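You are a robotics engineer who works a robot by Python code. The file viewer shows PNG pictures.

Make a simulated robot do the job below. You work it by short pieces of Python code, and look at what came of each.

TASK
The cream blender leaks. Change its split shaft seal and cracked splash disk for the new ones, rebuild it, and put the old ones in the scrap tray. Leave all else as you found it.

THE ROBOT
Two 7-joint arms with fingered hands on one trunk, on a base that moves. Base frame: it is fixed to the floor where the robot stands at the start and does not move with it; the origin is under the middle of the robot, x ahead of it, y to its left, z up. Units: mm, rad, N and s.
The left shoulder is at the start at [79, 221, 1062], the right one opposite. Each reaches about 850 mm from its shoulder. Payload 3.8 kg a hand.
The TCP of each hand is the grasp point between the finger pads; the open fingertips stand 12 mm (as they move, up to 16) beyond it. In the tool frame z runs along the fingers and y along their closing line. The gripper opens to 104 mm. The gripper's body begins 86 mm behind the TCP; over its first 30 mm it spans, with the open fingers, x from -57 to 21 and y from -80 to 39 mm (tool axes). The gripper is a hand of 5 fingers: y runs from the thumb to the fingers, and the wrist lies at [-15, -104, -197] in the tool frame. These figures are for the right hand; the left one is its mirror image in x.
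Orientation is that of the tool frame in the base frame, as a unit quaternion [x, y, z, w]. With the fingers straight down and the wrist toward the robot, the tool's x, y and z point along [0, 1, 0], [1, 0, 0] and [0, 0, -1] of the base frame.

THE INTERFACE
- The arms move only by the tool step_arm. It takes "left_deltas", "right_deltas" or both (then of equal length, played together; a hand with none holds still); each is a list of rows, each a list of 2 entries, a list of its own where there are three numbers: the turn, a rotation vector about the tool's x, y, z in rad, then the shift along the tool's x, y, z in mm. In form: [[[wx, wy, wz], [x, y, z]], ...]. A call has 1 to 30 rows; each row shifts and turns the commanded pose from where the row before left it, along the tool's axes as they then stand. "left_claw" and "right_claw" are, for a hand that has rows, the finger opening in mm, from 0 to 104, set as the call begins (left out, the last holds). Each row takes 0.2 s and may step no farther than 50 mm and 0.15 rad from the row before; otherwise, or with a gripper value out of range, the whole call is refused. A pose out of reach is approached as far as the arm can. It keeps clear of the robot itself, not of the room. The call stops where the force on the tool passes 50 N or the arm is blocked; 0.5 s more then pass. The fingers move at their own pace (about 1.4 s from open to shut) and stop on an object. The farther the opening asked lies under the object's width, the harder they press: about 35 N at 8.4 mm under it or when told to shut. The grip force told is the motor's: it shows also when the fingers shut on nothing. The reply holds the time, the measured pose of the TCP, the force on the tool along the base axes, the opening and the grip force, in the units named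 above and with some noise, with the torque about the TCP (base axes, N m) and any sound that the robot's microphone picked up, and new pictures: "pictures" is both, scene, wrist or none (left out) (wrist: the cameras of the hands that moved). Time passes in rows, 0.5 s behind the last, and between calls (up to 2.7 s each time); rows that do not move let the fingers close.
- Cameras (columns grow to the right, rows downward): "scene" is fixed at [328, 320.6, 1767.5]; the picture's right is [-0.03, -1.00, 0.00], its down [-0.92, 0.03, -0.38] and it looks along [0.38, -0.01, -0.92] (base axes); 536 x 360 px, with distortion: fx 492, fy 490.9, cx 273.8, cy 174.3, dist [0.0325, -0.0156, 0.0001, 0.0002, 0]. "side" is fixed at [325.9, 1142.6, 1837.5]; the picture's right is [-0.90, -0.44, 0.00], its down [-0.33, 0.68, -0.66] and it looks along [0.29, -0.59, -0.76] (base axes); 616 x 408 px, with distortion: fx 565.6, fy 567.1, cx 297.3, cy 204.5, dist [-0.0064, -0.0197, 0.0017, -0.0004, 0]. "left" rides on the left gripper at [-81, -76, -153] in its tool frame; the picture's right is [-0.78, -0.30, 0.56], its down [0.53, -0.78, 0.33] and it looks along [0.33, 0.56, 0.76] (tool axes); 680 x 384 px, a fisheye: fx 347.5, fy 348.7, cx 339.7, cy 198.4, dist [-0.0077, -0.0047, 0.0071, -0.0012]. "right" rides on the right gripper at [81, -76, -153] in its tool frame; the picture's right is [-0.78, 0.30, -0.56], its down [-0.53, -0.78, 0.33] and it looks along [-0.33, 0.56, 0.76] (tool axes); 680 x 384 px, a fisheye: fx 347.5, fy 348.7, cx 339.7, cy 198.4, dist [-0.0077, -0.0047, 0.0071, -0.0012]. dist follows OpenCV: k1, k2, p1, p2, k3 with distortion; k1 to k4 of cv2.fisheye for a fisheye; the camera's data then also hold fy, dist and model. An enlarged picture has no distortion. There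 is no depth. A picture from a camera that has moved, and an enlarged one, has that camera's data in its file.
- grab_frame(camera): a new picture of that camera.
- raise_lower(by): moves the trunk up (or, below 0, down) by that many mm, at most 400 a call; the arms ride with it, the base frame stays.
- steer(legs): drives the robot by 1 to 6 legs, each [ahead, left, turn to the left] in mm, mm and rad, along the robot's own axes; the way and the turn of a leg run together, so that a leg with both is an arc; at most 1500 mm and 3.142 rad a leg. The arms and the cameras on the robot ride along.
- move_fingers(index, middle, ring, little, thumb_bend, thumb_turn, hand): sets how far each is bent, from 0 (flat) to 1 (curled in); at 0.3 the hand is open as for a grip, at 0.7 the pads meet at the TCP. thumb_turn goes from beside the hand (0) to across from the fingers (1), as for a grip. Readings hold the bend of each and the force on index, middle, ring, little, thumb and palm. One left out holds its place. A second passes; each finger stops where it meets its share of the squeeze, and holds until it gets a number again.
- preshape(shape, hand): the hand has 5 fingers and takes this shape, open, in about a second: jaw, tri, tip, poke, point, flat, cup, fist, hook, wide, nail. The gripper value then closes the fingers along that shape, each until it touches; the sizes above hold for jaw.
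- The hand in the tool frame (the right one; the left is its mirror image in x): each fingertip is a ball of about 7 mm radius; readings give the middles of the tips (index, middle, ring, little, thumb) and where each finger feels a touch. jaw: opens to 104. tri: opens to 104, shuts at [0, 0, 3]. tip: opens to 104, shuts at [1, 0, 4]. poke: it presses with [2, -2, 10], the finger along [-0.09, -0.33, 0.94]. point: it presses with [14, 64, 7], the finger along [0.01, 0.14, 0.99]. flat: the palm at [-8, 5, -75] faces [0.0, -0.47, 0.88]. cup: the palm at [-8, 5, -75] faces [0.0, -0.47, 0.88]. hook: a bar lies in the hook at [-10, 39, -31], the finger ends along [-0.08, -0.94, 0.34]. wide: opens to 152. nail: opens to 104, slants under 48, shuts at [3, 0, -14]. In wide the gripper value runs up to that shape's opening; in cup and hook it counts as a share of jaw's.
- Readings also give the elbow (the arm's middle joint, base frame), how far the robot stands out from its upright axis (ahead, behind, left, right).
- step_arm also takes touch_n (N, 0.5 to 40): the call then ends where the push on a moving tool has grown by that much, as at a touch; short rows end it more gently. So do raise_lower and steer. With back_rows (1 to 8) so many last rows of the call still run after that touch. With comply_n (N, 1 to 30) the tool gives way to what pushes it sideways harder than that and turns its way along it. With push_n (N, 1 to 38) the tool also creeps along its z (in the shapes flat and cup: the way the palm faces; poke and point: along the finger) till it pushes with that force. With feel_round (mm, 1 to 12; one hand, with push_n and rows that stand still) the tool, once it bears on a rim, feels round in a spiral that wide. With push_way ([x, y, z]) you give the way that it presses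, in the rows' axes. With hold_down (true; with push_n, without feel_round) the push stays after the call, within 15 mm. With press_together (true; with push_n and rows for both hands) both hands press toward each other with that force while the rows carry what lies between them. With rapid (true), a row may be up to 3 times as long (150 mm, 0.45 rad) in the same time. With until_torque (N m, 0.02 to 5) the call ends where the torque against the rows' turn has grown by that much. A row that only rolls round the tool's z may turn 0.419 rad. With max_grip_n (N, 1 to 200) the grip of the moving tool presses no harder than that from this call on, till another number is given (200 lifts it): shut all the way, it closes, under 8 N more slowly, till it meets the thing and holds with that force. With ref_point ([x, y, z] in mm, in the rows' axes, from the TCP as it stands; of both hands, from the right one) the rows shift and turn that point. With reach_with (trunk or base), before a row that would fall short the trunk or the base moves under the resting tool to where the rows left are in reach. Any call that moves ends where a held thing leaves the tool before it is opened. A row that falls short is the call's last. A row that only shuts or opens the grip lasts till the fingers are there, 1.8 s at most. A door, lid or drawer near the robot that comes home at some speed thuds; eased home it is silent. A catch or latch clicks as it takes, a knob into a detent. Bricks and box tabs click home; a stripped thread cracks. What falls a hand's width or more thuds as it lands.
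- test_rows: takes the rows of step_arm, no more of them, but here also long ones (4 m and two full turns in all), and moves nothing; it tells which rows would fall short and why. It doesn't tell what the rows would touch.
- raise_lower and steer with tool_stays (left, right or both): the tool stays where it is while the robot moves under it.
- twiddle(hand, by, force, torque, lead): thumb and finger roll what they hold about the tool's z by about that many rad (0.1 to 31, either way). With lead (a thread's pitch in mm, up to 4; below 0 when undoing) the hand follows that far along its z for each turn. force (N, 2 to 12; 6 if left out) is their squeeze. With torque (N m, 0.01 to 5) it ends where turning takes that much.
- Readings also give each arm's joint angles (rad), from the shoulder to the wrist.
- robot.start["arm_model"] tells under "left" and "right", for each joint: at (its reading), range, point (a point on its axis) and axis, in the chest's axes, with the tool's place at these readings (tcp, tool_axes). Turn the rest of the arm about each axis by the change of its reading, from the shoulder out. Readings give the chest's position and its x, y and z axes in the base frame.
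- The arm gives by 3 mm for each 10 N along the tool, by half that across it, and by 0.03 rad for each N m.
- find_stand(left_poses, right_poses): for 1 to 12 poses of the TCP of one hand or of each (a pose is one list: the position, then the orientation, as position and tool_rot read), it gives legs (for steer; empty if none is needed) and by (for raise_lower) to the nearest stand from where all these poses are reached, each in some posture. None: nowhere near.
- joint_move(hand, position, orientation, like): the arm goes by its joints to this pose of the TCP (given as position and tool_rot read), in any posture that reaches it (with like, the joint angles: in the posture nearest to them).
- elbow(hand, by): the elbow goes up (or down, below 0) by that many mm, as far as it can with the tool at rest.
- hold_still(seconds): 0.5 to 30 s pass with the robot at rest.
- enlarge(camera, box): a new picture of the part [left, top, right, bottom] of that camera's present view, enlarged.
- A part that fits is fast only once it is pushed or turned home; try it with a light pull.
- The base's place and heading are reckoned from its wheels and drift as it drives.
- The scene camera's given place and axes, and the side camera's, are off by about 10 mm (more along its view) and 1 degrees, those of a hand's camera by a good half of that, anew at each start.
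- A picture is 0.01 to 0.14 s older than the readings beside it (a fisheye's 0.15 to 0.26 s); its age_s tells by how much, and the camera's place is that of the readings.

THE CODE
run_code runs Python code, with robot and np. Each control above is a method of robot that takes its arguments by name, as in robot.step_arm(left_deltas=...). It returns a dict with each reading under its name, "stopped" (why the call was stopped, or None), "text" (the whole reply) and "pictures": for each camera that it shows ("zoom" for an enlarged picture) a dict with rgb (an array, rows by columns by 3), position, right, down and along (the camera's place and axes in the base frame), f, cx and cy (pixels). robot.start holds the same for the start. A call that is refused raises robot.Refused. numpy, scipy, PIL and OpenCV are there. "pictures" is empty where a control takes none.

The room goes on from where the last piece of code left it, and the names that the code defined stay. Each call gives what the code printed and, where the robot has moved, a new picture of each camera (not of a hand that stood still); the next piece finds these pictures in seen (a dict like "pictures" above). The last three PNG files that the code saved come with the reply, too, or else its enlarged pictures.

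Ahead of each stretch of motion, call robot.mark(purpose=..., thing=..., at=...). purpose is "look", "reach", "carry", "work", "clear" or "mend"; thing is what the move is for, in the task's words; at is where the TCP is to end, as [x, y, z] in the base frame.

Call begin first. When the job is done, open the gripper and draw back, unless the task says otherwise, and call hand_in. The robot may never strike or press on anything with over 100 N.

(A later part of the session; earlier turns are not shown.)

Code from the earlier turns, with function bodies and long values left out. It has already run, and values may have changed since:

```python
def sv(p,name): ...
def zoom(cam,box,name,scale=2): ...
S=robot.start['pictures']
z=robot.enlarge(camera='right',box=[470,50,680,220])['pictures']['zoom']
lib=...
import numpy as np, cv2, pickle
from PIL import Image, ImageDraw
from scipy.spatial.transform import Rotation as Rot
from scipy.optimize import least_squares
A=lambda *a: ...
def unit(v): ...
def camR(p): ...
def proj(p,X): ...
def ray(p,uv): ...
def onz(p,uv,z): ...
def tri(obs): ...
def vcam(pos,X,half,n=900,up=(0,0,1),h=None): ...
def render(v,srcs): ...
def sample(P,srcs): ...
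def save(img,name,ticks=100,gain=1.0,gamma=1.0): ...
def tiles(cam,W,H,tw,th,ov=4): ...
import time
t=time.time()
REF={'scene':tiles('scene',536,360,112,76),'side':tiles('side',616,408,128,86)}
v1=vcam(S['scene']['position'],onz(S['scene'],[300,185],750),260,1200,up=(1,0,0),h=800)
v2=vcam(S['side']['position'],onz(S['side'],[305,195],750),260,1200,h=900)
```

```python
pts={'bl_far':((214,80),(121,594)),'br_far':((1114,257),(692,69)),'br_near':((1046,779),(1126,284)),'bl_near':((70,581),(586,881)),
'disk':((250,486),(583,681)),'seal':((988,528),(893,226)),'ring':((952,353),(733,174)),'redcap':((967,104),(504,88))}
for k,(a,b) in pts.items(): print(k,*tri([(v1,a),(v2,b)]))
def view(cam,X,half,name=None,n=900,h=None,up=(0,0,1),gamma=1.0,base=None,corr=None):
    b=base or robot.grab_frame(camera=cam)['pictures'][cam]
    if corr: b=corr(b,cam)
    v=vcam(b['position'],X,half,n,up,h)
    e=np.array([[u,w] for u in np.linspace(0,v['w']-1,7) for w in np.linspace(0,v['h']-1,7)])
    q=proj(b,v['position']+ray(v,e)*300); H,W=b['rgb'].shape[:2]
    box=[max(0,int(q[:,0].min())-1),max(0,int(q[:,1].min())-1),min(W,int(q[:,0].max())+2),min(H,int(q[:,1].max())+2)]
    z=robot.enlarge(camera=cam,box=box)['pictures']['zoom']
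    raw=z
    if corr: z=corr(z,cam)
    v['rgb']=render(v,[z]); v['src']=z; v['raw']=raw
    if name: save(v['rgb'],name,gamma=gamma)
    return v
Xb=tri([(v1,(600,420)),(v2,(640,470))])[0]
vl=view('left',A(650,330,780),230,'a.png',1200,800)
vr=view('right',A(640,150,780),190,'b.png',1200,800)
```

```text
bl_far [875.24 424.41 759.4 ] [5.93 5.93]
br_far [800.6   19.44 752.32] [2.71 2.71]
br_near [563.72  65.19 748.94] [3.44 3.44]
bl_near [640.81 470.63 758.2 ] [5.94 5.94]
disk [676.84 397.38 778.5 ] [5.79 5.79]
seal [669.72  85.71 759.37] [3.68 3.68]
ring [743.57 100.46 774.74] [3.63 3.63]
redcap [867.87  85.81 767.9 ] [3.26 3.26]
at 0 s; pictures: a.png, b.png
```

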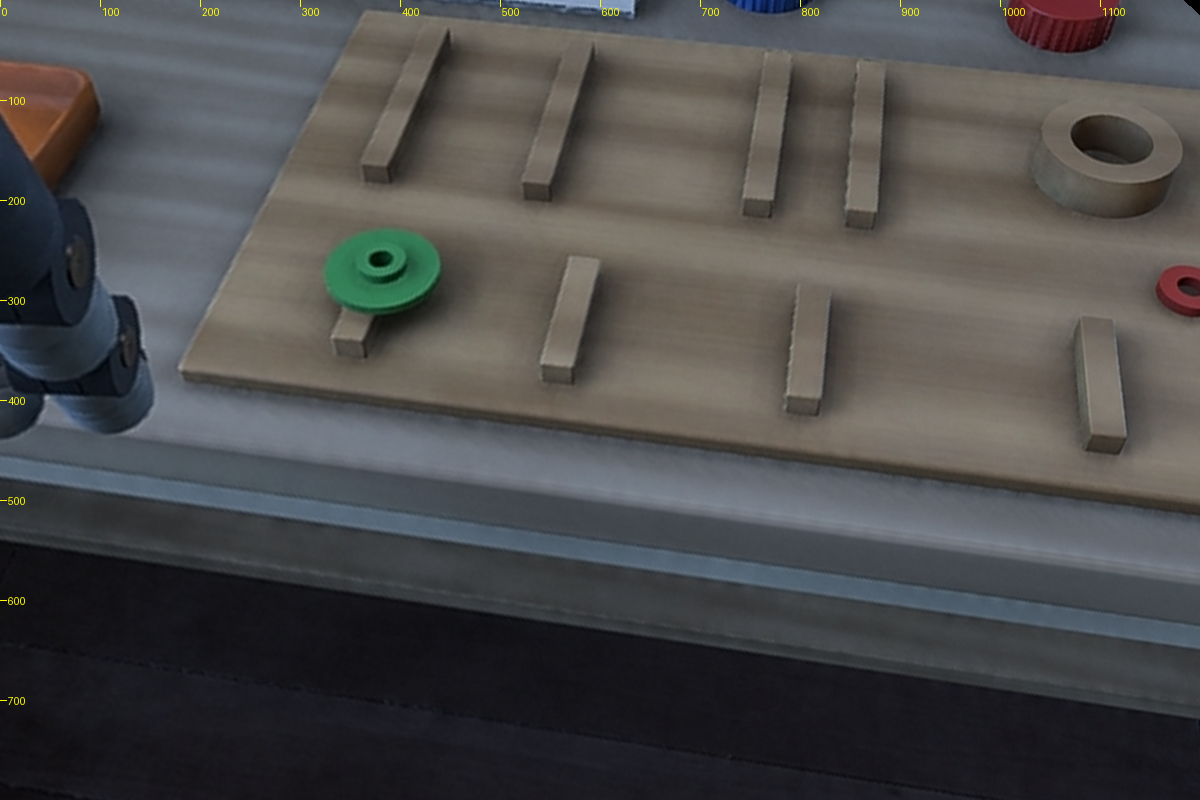

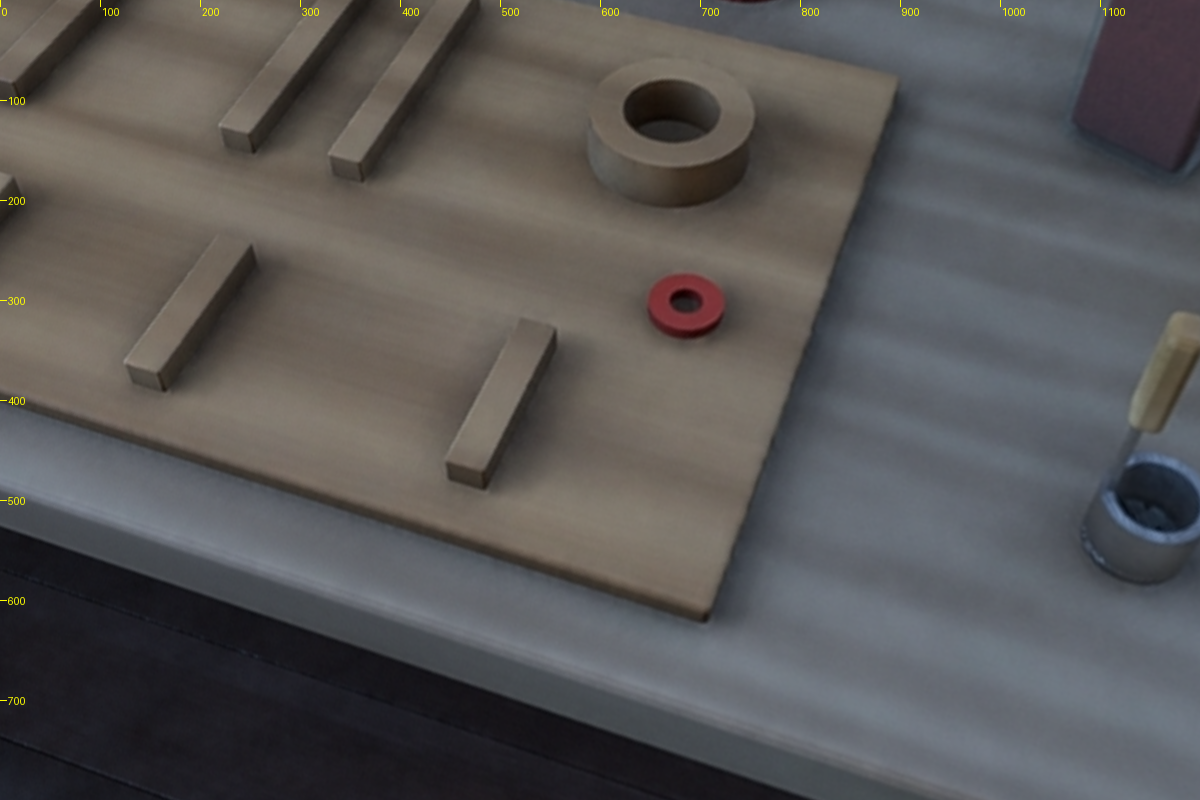

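```python
O={} # name -> {view:(u,v)}
def add(vn,d):
    for k,uv in d.items(): O.setdefault(k,{})[vn]=uv
add('v1',dict(bFL=(214,80),bFR=(1114,257),bNR=(1046,779),bNL=(70,581),L1a=(224,341),L1b=(252,346),L1c=(281,130),L1d=(307,134),L2a=(381,373),L2b=(409,378),L2c=(433,160),L2d=(459,164),
 L3a=(593,402),L3b=(620,407),L3c=(637,190),L3d=(663,194),L4a=(688,423),L4b=(716,428),L4c=(729,208),L4d=(756,212),S1a=(209,569),S1b=(238,573),S2a=(394,605),S2b=(423,610),S2c=(424,475),S2d=(451,480),
 S3a=(605,649),S3b=(634,654),S3c=(631,518),S3d=(659,522),S4a=(853,700),S4b=(883,705),S4c=(875,566),S4d=(904,571),disk=(250,486),seal=(988,528),ring=(952,353),redcap=(967,104)))
add('v2',dict(bFL=(121,594),bFR=(692,69),bNR=(1126,284),bNL=(586,881),L1a=(414,661),L1b=(431,646),L1c=(220,546),L1d=(236,530),L2a=(517,560),L2b=(533,545),L2c=(326,448),L2d=(341,433),
 L3a=(636,424),L3b=(651,410),L3c=(447,321),L3d=(462,308),L4a=(693,370),L4b=(707,356),L4c=(504,269),L4d=(519,256),S1a=(639,749),S1b=(655,733),S2a=(752,627),S2b=(768,612),S2c=(638,562),S2d=(654,547),
 S3a=(871,498),S3b=(886,484),S3c=(759,437),S3d=(774,423),S4a=(1002,355),S4b=(1016,342),S4c=(892,301),S4d=(907,287),disk=(583,681),seal=(893,226),ring=(733,174),redcap=(504,88)))
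add('vl',dict(L1a=(362,165),L1b=(389,167),L2a=(523,183),L2b=(551,185),L3a=(743,199),L3b=(772,201),L4a=(846,209),L4b=(876,212),S1a=(332,339),S1b=(364,342),S2a=(541,364),S2b=(574,367),S3a=(785,396),S3b=(820,399),S4a=(1086,434),S4b=(1126,437),bNL=(180,371),bFL=(364,10),disk=(380,259),ring=(1112,139),seal=(1191,287)))
add('vr',dict(L3a=(220,127),L3b=(250,134),L4a=(330,155),L4b=(360,163),S3a=(126,364),S3b=(159,374),S4a=(446,462),S4b=(484,472),ring=(671,110),seal=(686,301),bFR=(899,78),bNR=(708,614)))
V={'v1':v1,'v2':v2,'vl':vl,'vr':vr}
def adj(p,x):
    q=dict(p); R=Rot.from_rotvec(x[:3]).as_matrix()
    for k in('right','down','along'): q[k]=R@p[k]
    q['position']=p['position']+x[3:6]; return q
names=list(O); X0=np.array([tri([(V[v],uv) for v,uv in O[k].items()])[0] for k in names])
def res(x):
    C={v:adj(V[v],x[6*i:6*i+6]) for i,v in enumerate(V)}; X=x[26:].reshape(-1,3); r=[]
    for i,v in enumerate(V):
        s=1 if i<2 else .55
        r+=list(x[6*i:6*i+3]/(0.010*s))+list(x[6*i+3:6*i+6]/(6*s))
        idx=[j for j,k in enumerate(names) if v in O[k]]
        r+=list(((proj(C[v],X[idx])-np.array([O[names[j]][v] for j in idx]))/1.0).ravel())
    for j,k in enumerate(names):
        if k[0]=='b': r.append((X[j,2]-x[24])/.3)
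        if k[0] in 'LS': r.append((X[j,2]-x[25])/.3)
    return np.array(r)
s=least_squares(res,np.r_[np.zeros(24),755,765,X0.ravel()],x_scale='jac')
print(np.sqrt(np.mean(s.fun**2)),s.x[24:26]); 
for i,v in enumerate(V): print(v,np.degrees(s.x[6*i:6*i+3]),s.x[6*i+3:6*i+6])
P0=dict(zip(names,s.x[26:].reshape(-1,3)))
for k in names: print(k,P0[k],end='; ')
FIX={'scene':s.x[0:6],'side':s.x[6:12]}
def topmap(srcs,z,c,half,n=1200,h=None,ang=0):
    h=h or n; k=2*half/n
    u,w=np.meshgrid(np.arange(n)-(n-1)/2,np.arange(h)-(h-1)/2)
    P=np.stack([c[0]-w*k,c[1]-u*k,np.full(u.shape,z,float)],-1)
    return sample(P,srcs),(lambda uv:A(c[0]-(uv[1]-(h-1)/2)*k,c[1]-(uv[0]-(n-1)/2)*k,z))
im,f1=topmap([adj(p,FIX['side']) for p in REF['side']],s.x[24]-4,(700,50),800,1600,800); save(im,'a.png')
im,f1=topmap([adj(p,FIX['scene']) for p in REF['scene']],s.x[24]-4,(700,50),800,1600,800); save(im,'b.png')
```

```text
0.7315320977271519 [810.53 821.28]
v1 [ 1.08 -0.17 -0.1 ] [4.1  2.79 5.95]
v2 [-0.49  0.31  0.25] [-2.58 -7.05  1.26]
vl [0.24 0.51 0.39] [-3.86  1.75 -3.34]
vr [-0.52  0.23 -0.66] [ 3.4  -0.46  1.16]
bFL [853.03 440.16 810.73]; bFR [777.93  56.7  810.58]; bNR [552.31 101.09 810.35]; bNL [628.07 484.37 810.46]; L1a [727.95 427.97 821.31]; L1b [726.05 417.24 821.08]; L1c [824.41 409.3  821.33]; L1d [822.94 398.7  821.2 ]; L2a [715.14 364.13 821.13]; L2b [713.3  353.25 820.97]; L2c [811.67 345.1  821.4 ]; L2d [810.22 334.52 821.26]; L3a [703.43 278.35 821.3 ]; L3b [701.57 267.6  821.24]; L3c [799.96 259.41 821.4 ]; L3d [798.19 248.89 821.24]; L4a [695.54 239.55 821.31]; L4b [693.55 228.74 821.23]; L4c [792.34 220.9  821.38]; L4d [790.56 209.99 821.21]; S1a [631.59 429.03 821.44]; S1b [629.99 418.08 821.09]; S2a [617.49 356.06 821.47]; S2b [615.55 345.02 821.25]; S2c [671.46 345.42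 821.49]; S2d [669.36 334.93 821.35]; S3a [601.07 273.58 821.26]; S3b [598.95 262.7  821.3 ]; S3c [654.9 262.9 821.4]; S3d [653.04 252.12 821.23]; S4a [581.74 176.59 821.23]; S4b [579.66 165.21 821.43]; S4c [635.81 166.02 821.33]; S4d [633.63 154.73 821.23]; disk [662.69 414.07 829.97]; seal [653.87 118.81 817.26]; ring [724.45 132.19 830.33]; redcap [843.31 117.99 822.63];
at 0 s; pictures: a.png, b.png
```

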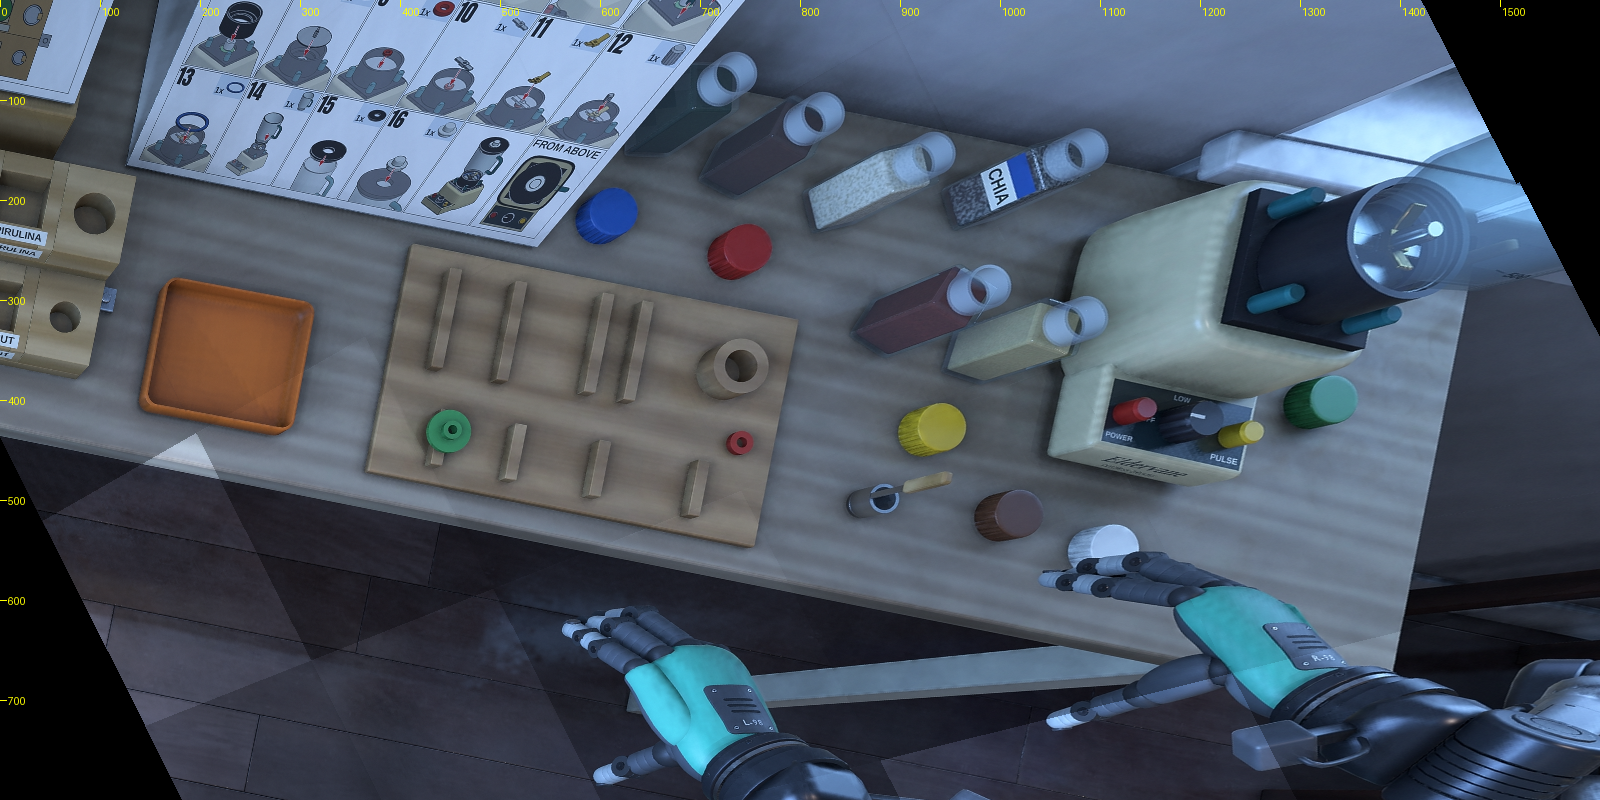

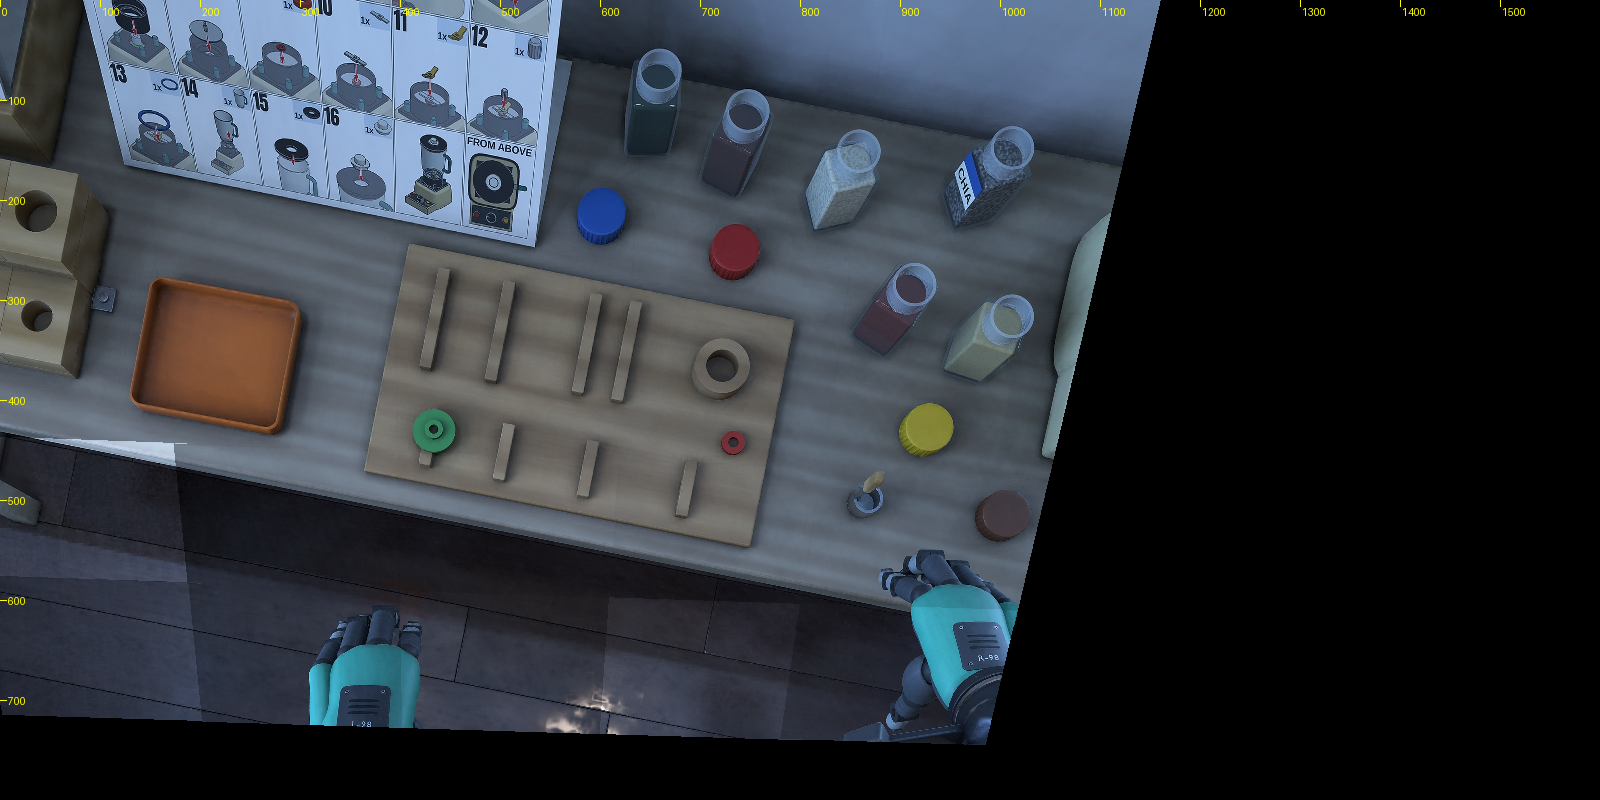

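```python
def pose(r,h):
    return A(r[h+'_position']),Rot.from_quat(r[h+'_tool_rot']).as_matrix()
def tips(r,h):
    p,R=pose(r,h); return p+A(r[h+'_fingertips'])@R.T
st=robot.start
def circ(img,v,X,rad,col=(255,0,0)):
    q=proj(v,X); rr=rad*v['f']/np.linalg.norm(X-v['position'])
    cv2.circle(img,(int(q[0]*16),int(q[1]*16)),int(rr*16),col,1,cv2.LINE_AA,4)
ims=[];VV={}
for cam in('side','scene'):
    src=[adj(p,FIX[cam]) for p in REF[cam]]
    for h in('left','right'):
        v=vcam(src[0]['position'],pose(st,h)[0]+A(10,0,0),90,600,up=(0,0,1) if cam=='side' else (1,0,0)); im=render(v,src)
        for X in tips(st,h): circ(im,v,X,7)
        ims.append(im); VV[cam,h]=v
save(np.vstack([np.hstack(ims[:2]),np.hstack(ims[2:])]),'a.png')
```

```text
at 0 s; pictures: a.png
```

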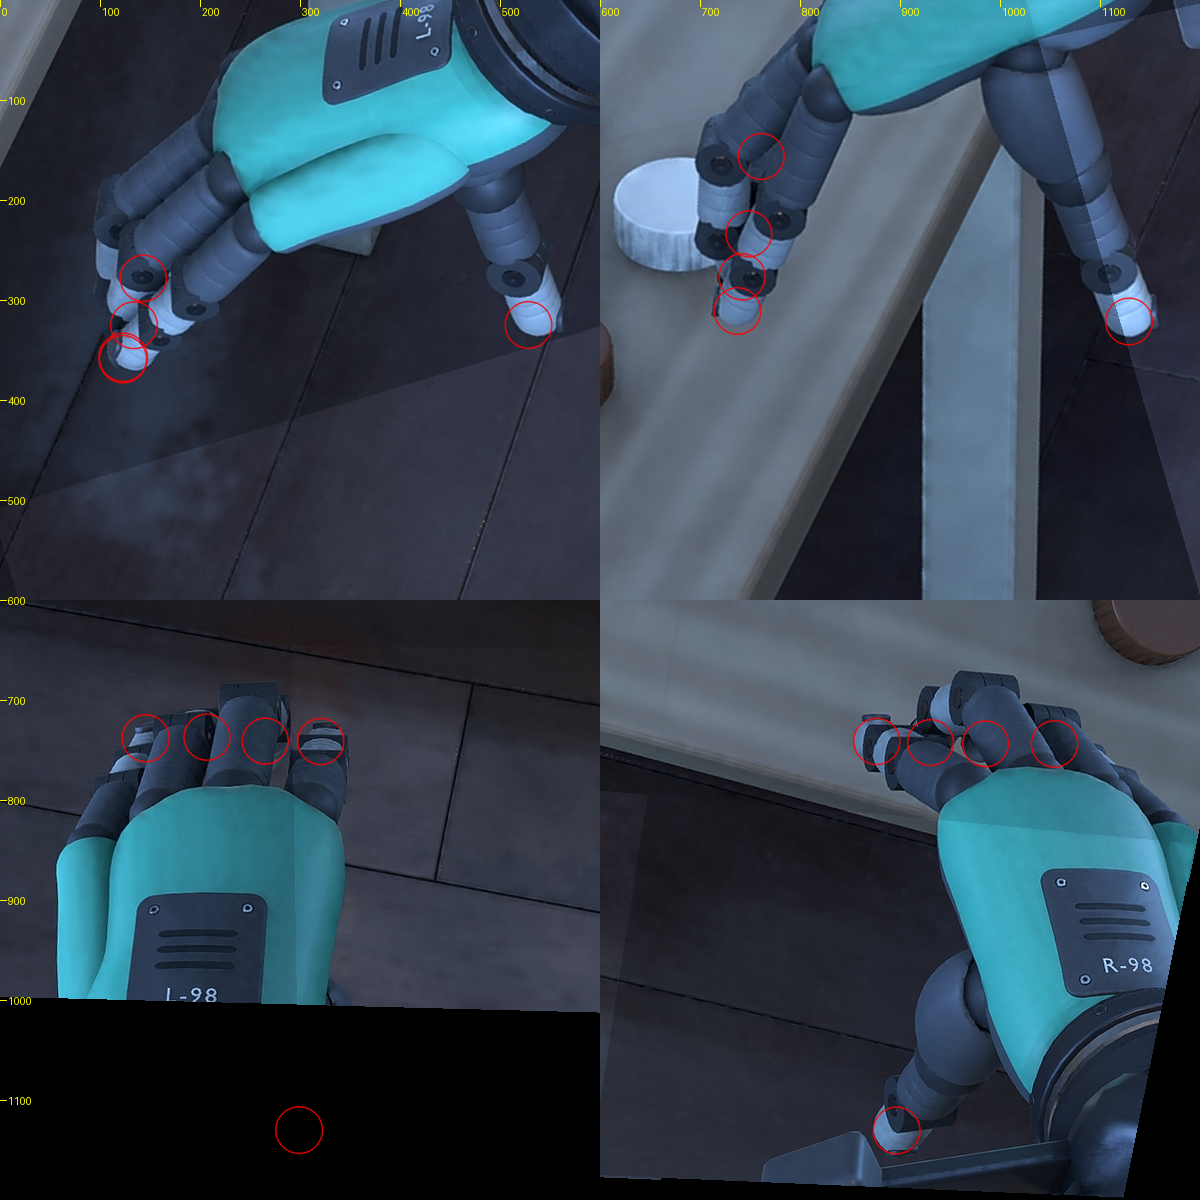

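```python
xl=s.x[12:18].copy(); xr=s.x[18:24].copy()
srcS=[adj(p,FIX['side']) for p in REF['side']]; srcC=[adj(p,FIX['scene']) for p in REF['scene']]
b2=vcam(srcS[0]['position'],A(690,-310,940),170,1100); b2['rgb']=render(b2,srcS); save(b2['rgb'],'a.png',gamma=.8)
br=view('right',A(690,-310,1080),220,'b.png',1100,corr=lambda p,c:adj(p,xr),gamma=.8)
rb=vcam(srcS[0]['position'],A(150,0,600),650,1000); rb['rgb']=render(rb,srcS); save(rb['rgb'],'c.png',gamma=.7)
```

```text
at 0 s; pictures: a.png, b.png, c.png
```

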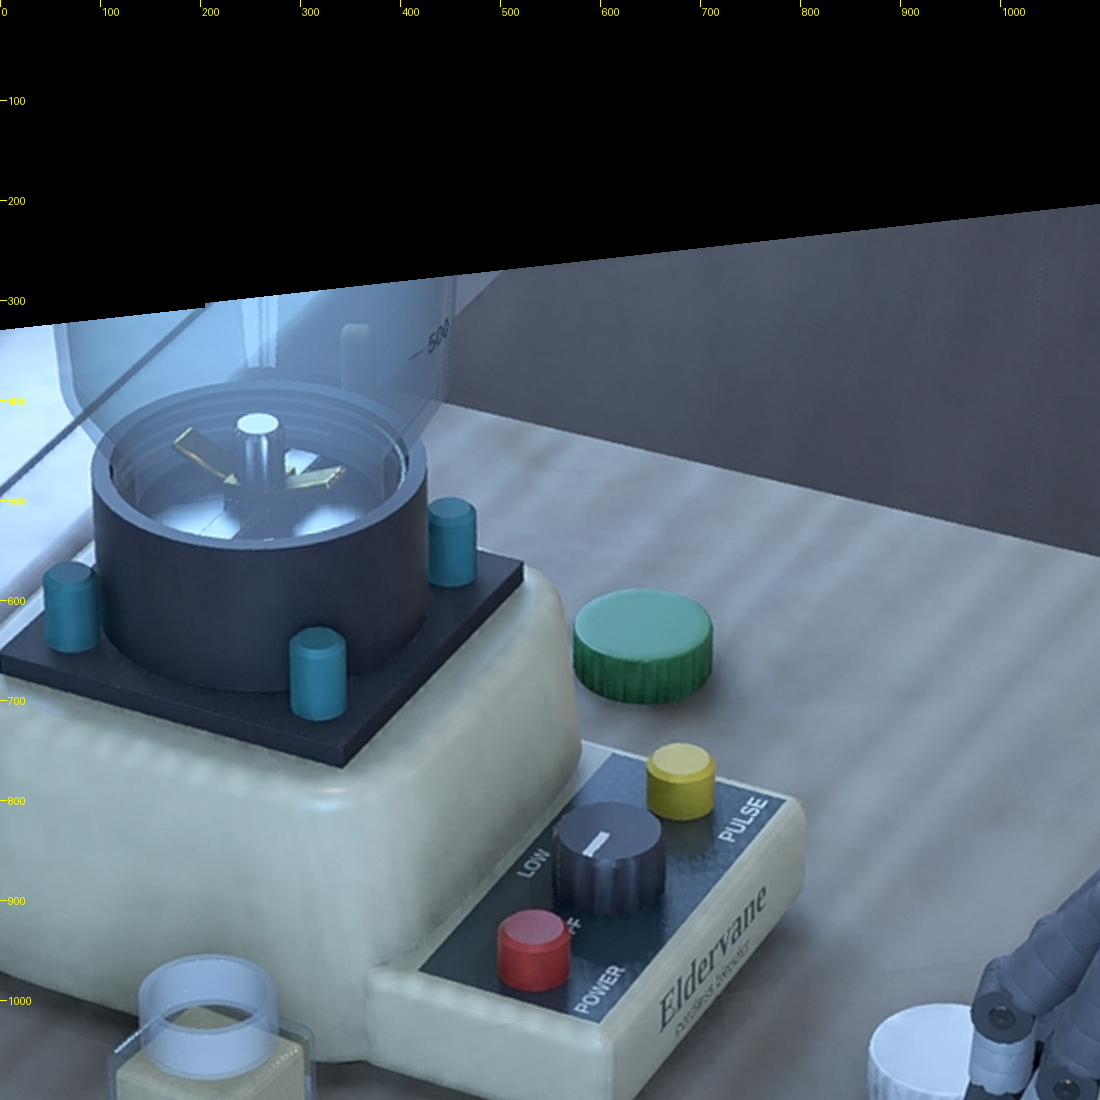

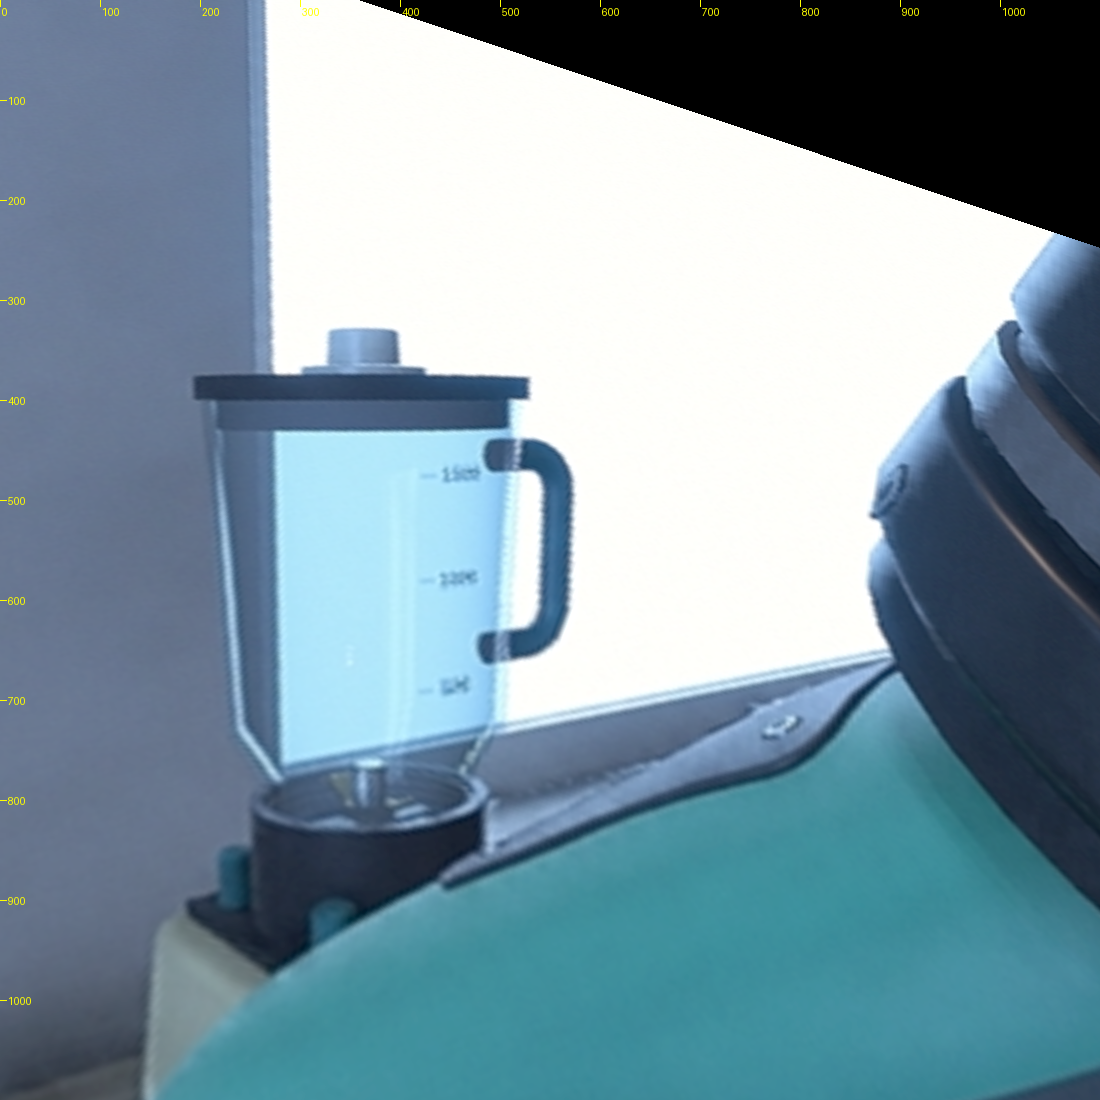

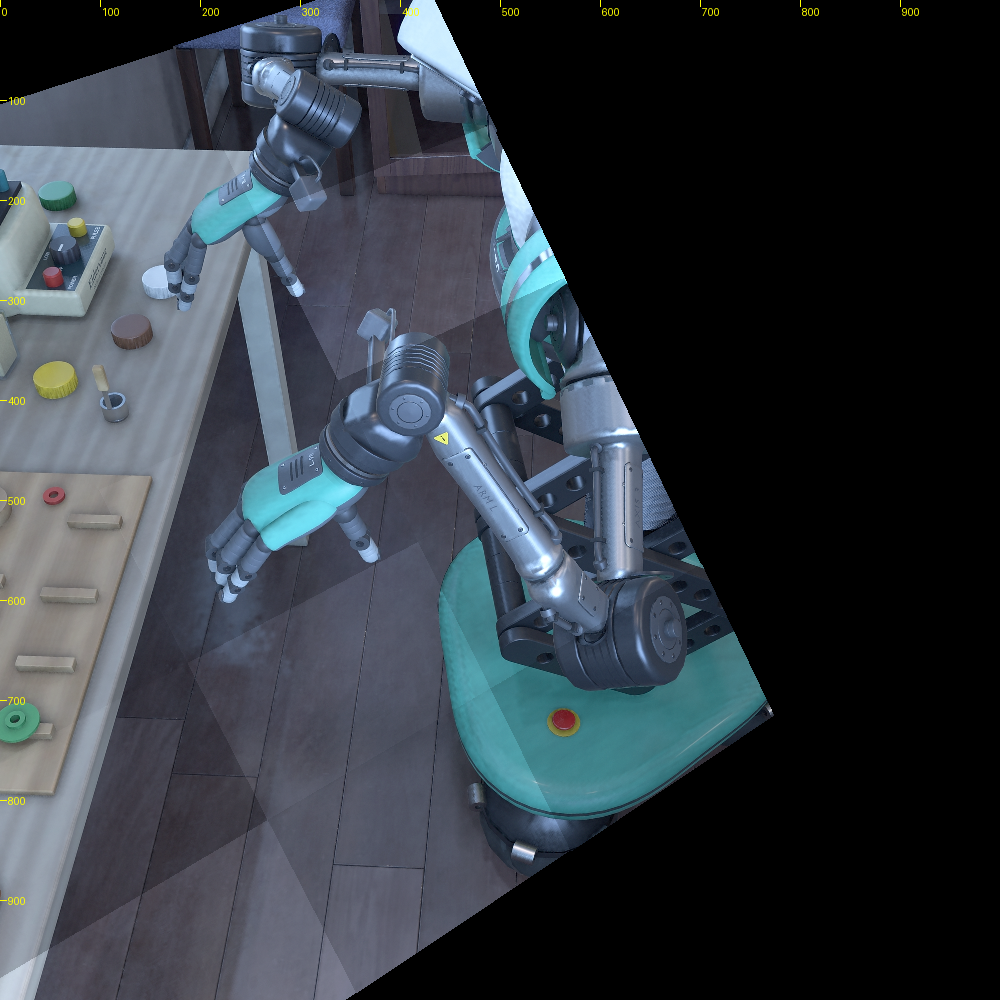

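```python
for k,(a,b) in dict(nut=((258,424),(369,764)),postFL=((71,572),(234,850)),postNL=((318,637),(333,904)),plFL=((1,654),(186,901)),plNL=((343,750),(272,960)),col=((260,464),(369,802))).items():
    print(k,*tri([(b2,a),(br,b)]))
C=tri([(b2,(258,424)),(br,(369,764))])[0]
def onvert(p,uv,C,nrm=None):
    d=ray(p,uv); n=unit(A(C[0]-p['position'][0],C[1]-p['position'][1],0)) if nrm is None else A(nrm)
    t=((C-p['position'])@n)/(d@n); X=p['position']+d*t
    return X,np.cross([0,0,1],n)@(X-C)
for k,uv in dict(captop=(363,329),capL=(328,345),capR=(399,345),lidL=(194,377),lidR=(529,378),lidLb=(195,399),jarTL=(203,402),jarTR=(523,402),jarBL=(236,735),jarBR=(497,735),colL=(251,803),colR=(487,803),hOut=(572,550),hIn=(542,550),hTop=(520,439),hBot=(510,661)).items():
    X,l=onvert(br,uv,C); print(k,round(X[2],1),round(l,1))
for k,uv in dict(colL=(92,466),colR=(428,466),nutL=(236,440),nutR=(284,440)).items():
    X,l=onvert(b2,uv,C); print(k,round(X[2],1),round(l,1))
```

```text
nut [ 778.06 -293.32  980.91] [0.6 0.6]
postFL [ 828.35 -258.08  940.77] [0.88 0.88]
postNL [ 744.43 -240.91  941.05] [0.45 0.45]
plFL [ 847.91 -245.67  915.93] [0.61 0.61]
plNL [ 721.68 -190.15  938.93] [1.85 1.85]
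col [ 778.61 -294.42  964.58] [1.92 1.92]
captop 1169.4 0.0
capL 1162.6 14.8
capR 1162.7 -15.1
lidL 1149.0 70.4
lidR 1148.9 -70.8
lidLb 1139.9 70.3
jarTL 1138.6 67.0
jarTR 1138.6 -68.2
jarBL 995.4 57.1
jarBR 991.5 -56.2
colL 964.9 51.5
colR 960.6 -51.6
hOut 1073.7 -89.8
hIn 1073.9 -76.5
hTop 1122.6 -66.8
hBot 1024.7 -62.2
colL 968.4 51.0
colR 964.9 -52.1
nutL 976.1 6.7
nutR 975.6 -8.0
at 0 s; pictures: none, as the robot has not moved
```

```python
print('leg foot',onz(rb,[(270,545),(308,546)],0))
print('cabinet',onz(rb,[(378,192),(495,197)],0),'chair',onz(rb,[(205,150),(345,165)],0))
print('base front (z=250)',onz(rb,[(440,610),(465,750),(480,540)],250),'wheel',onz(rb,[(475,800),(522,853)],120))
print('knee z450',onz(rb,[(478,385),(500,640)],450),'z550',onz(rb,[(478,385),(500,640)],550))
for uv in [(0,435),(800,586),(1393,668),(1465,290),(1100,165),(222,355),(1320,402),(1103,553),(1008,515),(1050,455),(1190,485)]: print(uv,f1(uv))
AM=robot.start['arm_model']
def fk(h,q,full=False):
    m=AM[h]; R=np.eye(3); t=np.zeros(3); pts=[]; ax=[]
    for i in range(7):
        p=R@A(m['point'][i])+t; a=R@unit(m['axis'][i]); pts.append(p); ax.append(a)
        Ri=Rot.from_rotvec(a*(q[i]-m['at'][i])).as_matrix()
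        R=Ri@R; t=Ri@(t-p)+p
    P=R@A(m['tcp'])+t; T=R@A(m['tool_axes']).T
    return (P,T,np.array(pts),np.array(ax)) if full else (P,T)
ch=A(st['chest position']); CA=A(st['chest axes']).T
for h in('left','right'):
    P,T,pts_,ax=fk(h,st[h+'_joint angles'],True); print(ch+CA@P, st[h+'_position']); print(ch+pts_@CA.T)
    print(np.linalg.norm(pts_[3]-pts_[1]),np.linalg.norm(pts_[5]-pts_[3]))
def Rdown(yaw):
    return Rot.from_euler('z',yaw).as_matrix()@np.array([[0,1,0],[1,0,0],[0,0,-1.]])
def pq(p,R): return [float(x) for x in p]+[float(x) for x in Rot.from_matrix(R).as_quat()]
L=[pq((778,-293,915),Rdown(-.6)),pq((778,-293,1050),Rdown(-.6)),pq((735,590,850),Rdown(.4)),pq((768,381,825),Rdown(0)),pq((607,166,825),Rdown(-.2))]
print(robot.find_stand(left_poses=L)['text'])
```

```text
leg foot [[ 507.57 -500.08    0.  ]
 [ 437.49 -486.89    0.  ]]
cabinet [[  206.55 -1620.16     0.  ]
 [  -76.18 -1555.26     0.  ]] chair [[  629.6  -1875.56     0.  ]
 [  278.71 -1752.12     0.  ]]
base front (z=250) [[ 227.07 -104.49  250.  ]
 [ 222.18  149.48  250.  ]
 [ 145.77 -237.13  250.  ]] wheel [[210.65 156.21 120.  ]
 [155.58 251.34 120.  ]]
knee z450 [[ 125.35 -387.64  450.  ]
 [ 166.65  113.5   450.  ]] z550 [[ 139.61 -277.96  550.  ]
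 [ 177.94  187.1   550.  ]]
(0, 435) [664.5  849.5  806.53]
(800, 586) [513.5   49.5  806.53]
(1393, 668) [ 431.5  -543.5   806.53]
(1465, 290) [ 809.5  -615.5   806.53]
(1100, 165) [ 934.5  -250.5   806.53]
(222, 355) [744.5  627.5  806.53]
(1320, 402) [ 697.5  -470.5   806.53]
(1103, 553) [ 546.5  -253.5   806.53]
(1008, 515) [ 584.5  -158.5   806.53]
(1050, 455) [ 644.5  -200.5   806.53]
(1190, 485) [ 614.5  -340.5   806.53]
[ 385.48  419.76 1007.31] [385.1, 421.1, 1007.8]
[[  79.36  151.5  1061.83]
 [  79.36  220.5  1061.82]
 [  85.1   293.67 1013.95]
 [ 117.27  475.81  922.15]
 [ 178.69  480.7  1012.12]
 [ 281.35  434.88 1204.63]
 [ 314.43  434.84 1160.72]]
293.47718809260294 329.23589014739093
[429.78  21.11 983.94] [428.9, 21.4, 983.6]
[[  79.36 -152.7  1061.86]
 [  79.36 -221.7  1061.87]
 [ 161.23 -252.85 1059.34]
 [ 362.19 -299.93 1064.6 ]
 [ 370.03 -199.11 1105.46]
 [ 325.41    5.88 1181.2 ]
 [ 358.52    5.92 1137.32]]
293.4792657278211 329.355948322481
legs: [[225.0, -75.0, 0.0], [0.0, 0.0, -0.262]]
by: 100.0
at 0 s; pictures: scene, side
```

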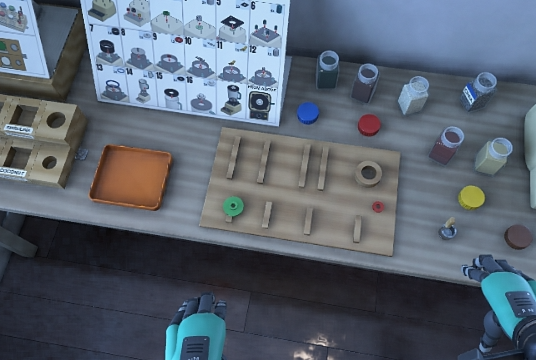

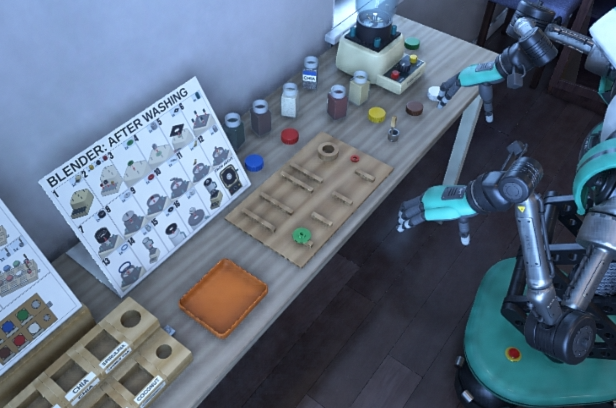

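```python
def rodr(a,t):
    K=np.array([[0,-a[2],a[1]],[a[2],0,-a[0]],[-a[1],a[0],0]]); return np.eye(3)+np.sin(t)*K+(1-np.cos(t))*K@K
MD={h:dict(pt=A(AM[h]['point']),ax=unit(A(AM[h]['axis'])),at=A(AM[h]['at']),rg=A(AM[h]['range']),tcp=A(AM[h]['tcp']),T=A(AM[h]['tool_axes']).T) for h in AM}
def fk(h,q,full=False):
    m=MD[h]; R=np.eye(3); t=np.zeros(3); pts=np.zeros((7,3)); ax=np.zeros((7,3))
    for i in range(7):
        p=R@m['pt'][i]+t; a=R@m['ax'][i]; pts[i]=p; ax[i]=a
        Ri=rodr(a,q[i]-m['at'][i]); R=Ri@R; t=Ri@(t-p)+p
    P=R@m['tcp']+t; T=R@m['T']
    return (P,T,pts,ax) if full else (P,T)
def ik(h,p,R,q0,ch,CA,it=60,w=0.15):
    m=MD[h]; lo,hi=m['rg'].T; pc=CA.T@(A(p)-ch); Rc=CA.T@R; q=A(q0).copy(); mid=(lo+hi)/2; hw=(hi-lo)/2
    for k in range(it):
        P,T,pts,ax=fk(h,q,True)
        e=np.r_[(pc-P)/300,cv2.Rodrigues(Rc@T.T)[0].ravel()]
        J=np.vstack([np.cross(ax,P-pts).T/300,ax.T])
        Ji=J.T@np.linalg.inv(J@J.T+2e-3*np.eye(6))
        dq=Ji@e
        if k<it-10:
            n=np.linalg.svd(J)[2][-1]; g=-((q-mid)/hw)**7*w*3; dq=dq+n*(n@g)
        dq*=min(1,.4/max(1e-9,np.abs(dq).max())); q=np.clip(q+dq,lo,hi)
    P,T,pts,ax=fk(h,q,True)
    err=np.linalg.norm(pc-P)+300*np.linalg.norm(cv2.Rodrigues(Rc@T.T)[0])
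    return q,err,np.min(np.minimum(q-lo,hi-q)),ch+pts@CA.T
def chest_at(x,y,hd,by,pitch=.245):
    Rz=Rot.from_euler('z',hd).as_matrix(); return A(x,y,0)+Rz@A(40,0,1071+by),Rz@Rot.from_euler('y',pitch).as_matrix()
QL=A(1.0,.6,0.3,1.5,.5,-1.2,0.3)
def yawrange(h,p,c,q0):
    out=''
    for yaw in np.arange(-150,151,15):
        q,e,mg,pts=ik(h,p,Rdown(np.radians(yaw)),q0,*c,it=40)
        out+=('#' if mg>.15 and q[3]>.5 else '+') if e<3 else '.'
    return out
qL0=A(st['left_joint angles']); qR0=A(st['right_joint angles'])
for stand in [(225,-75,-.26,100),(250,-60,-.26,200),(250,-60,-.17,200),(250,-100,-.17,200),(280,-60,-.3,200),(250,-60,-.26,300)]:
    c=chest_at(*stand); print(stand)
    for nm,p in dict(bl=(778,-293,915),blhi=(778,-293,1030),tray=(735,600,840),L12=(768,381,825),disk=(663,414,825),seal=(654,119,815)).items():
        print('  L',nm.ljust(5),yawrange('left',p,c,qL0),'  R',yawrange('right',p,c,qR0))
```

```text
(225, -75, -0.26, 100)
  L bl    .#############+......   R .++#########+........
  L blhi  .+############+......   R ..++########+........
  L tray  .........###########.   R .....................
  L L12   ++##############++..+   R .....................
  L disk  #####################   R .....................
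  L seal  #######+++..+++++....   R ...........++++......
(250, -60, -0.26, 200)
  L bl    .+###########+.......   R +############........
  L blhi  .############+.......   R ++##########+........
  L tray  .........###########.   R .....................
  L L12   +####################   R .....................
  L disk  #####################   R .....................
  L seal  #################++..   R ...........++##......
(250, -60, -0.17, 200)
  L bl    ..##########+........   R #############........
  L blhi  .+##########+........   R ++##########+........
  L tray  .........###########.   R .....................
  L L12   ++###################   R .....................
  L disk  #####################   R .....................
  L seal  #################++..   R ..........++###+.....
(250, -100, -0.17, 200)
  L bl    .+###########+.......   R #############........
  L blhi  +############++......   R ++###########........
  L tray  ..........+########..   R .....................
  L L12   ....#################   R .....................
  L disk  +####################   R .....................
  L seal  #################++..   R ............++++.....
(280, -60, -0.3, 200)
  L bl    #############++......   R #############........
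  L blhi  ##############+......   R ++##########+........
  L tray  .........############   R .....................
  L L12   #####################   R .....................
  L disk  #####################   R .....................
  L seal  #########++++####++..   R ...........++##+.....
(250, -60, -0.26, 300)
  L bl    ...#########+........   R ..###########........
  L blhi  .+###########+.......   R +############........
  L tray  ...........#######...   R .....................
  L L12   .....################   R .....................
  L disk  +####################   R .....................
  L seal  ###################++   R ............+++......
at 0 s; pictures: none, as the robot has not moved
```

```python
def zz(cam,box):
    return robot.enlarge(camera=cam,box=box)['pictures']['zoom']['rgb']
ims=[zz('scene',[128,72,164,112]),zz('scene',[128,34,164,70]),zz('scene',[92,30,128,70]),zz('scene',[246,44,282,84]),zz('scene',[216,80,252,120]),zz('scene',[186,0,222,40])]
ims=[cv2.resize(i,None,fx=1.3,fy=1.3,interpolation=cv2.INTER_CUBIC) for i in ims]
save(np.vstack([np.hstack(ims[:2]),np.hstack(ims[2:4]),np.hstack(ims[4:])]),'a.png',ticks=0,gamma=.8)
b3=view('side',A(778,-293,965),70,'b.png',1000,corr=lambda p,c:adj(p,FIX['side']),gamma=.7)
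b4=view('right',A(778,-293,975),70,'c.png',1000,corr=lambda p,c:adj(p,xr),gamma=.7)
```

```text
at 0 s; pictures: a.png, b.png, c.png
```

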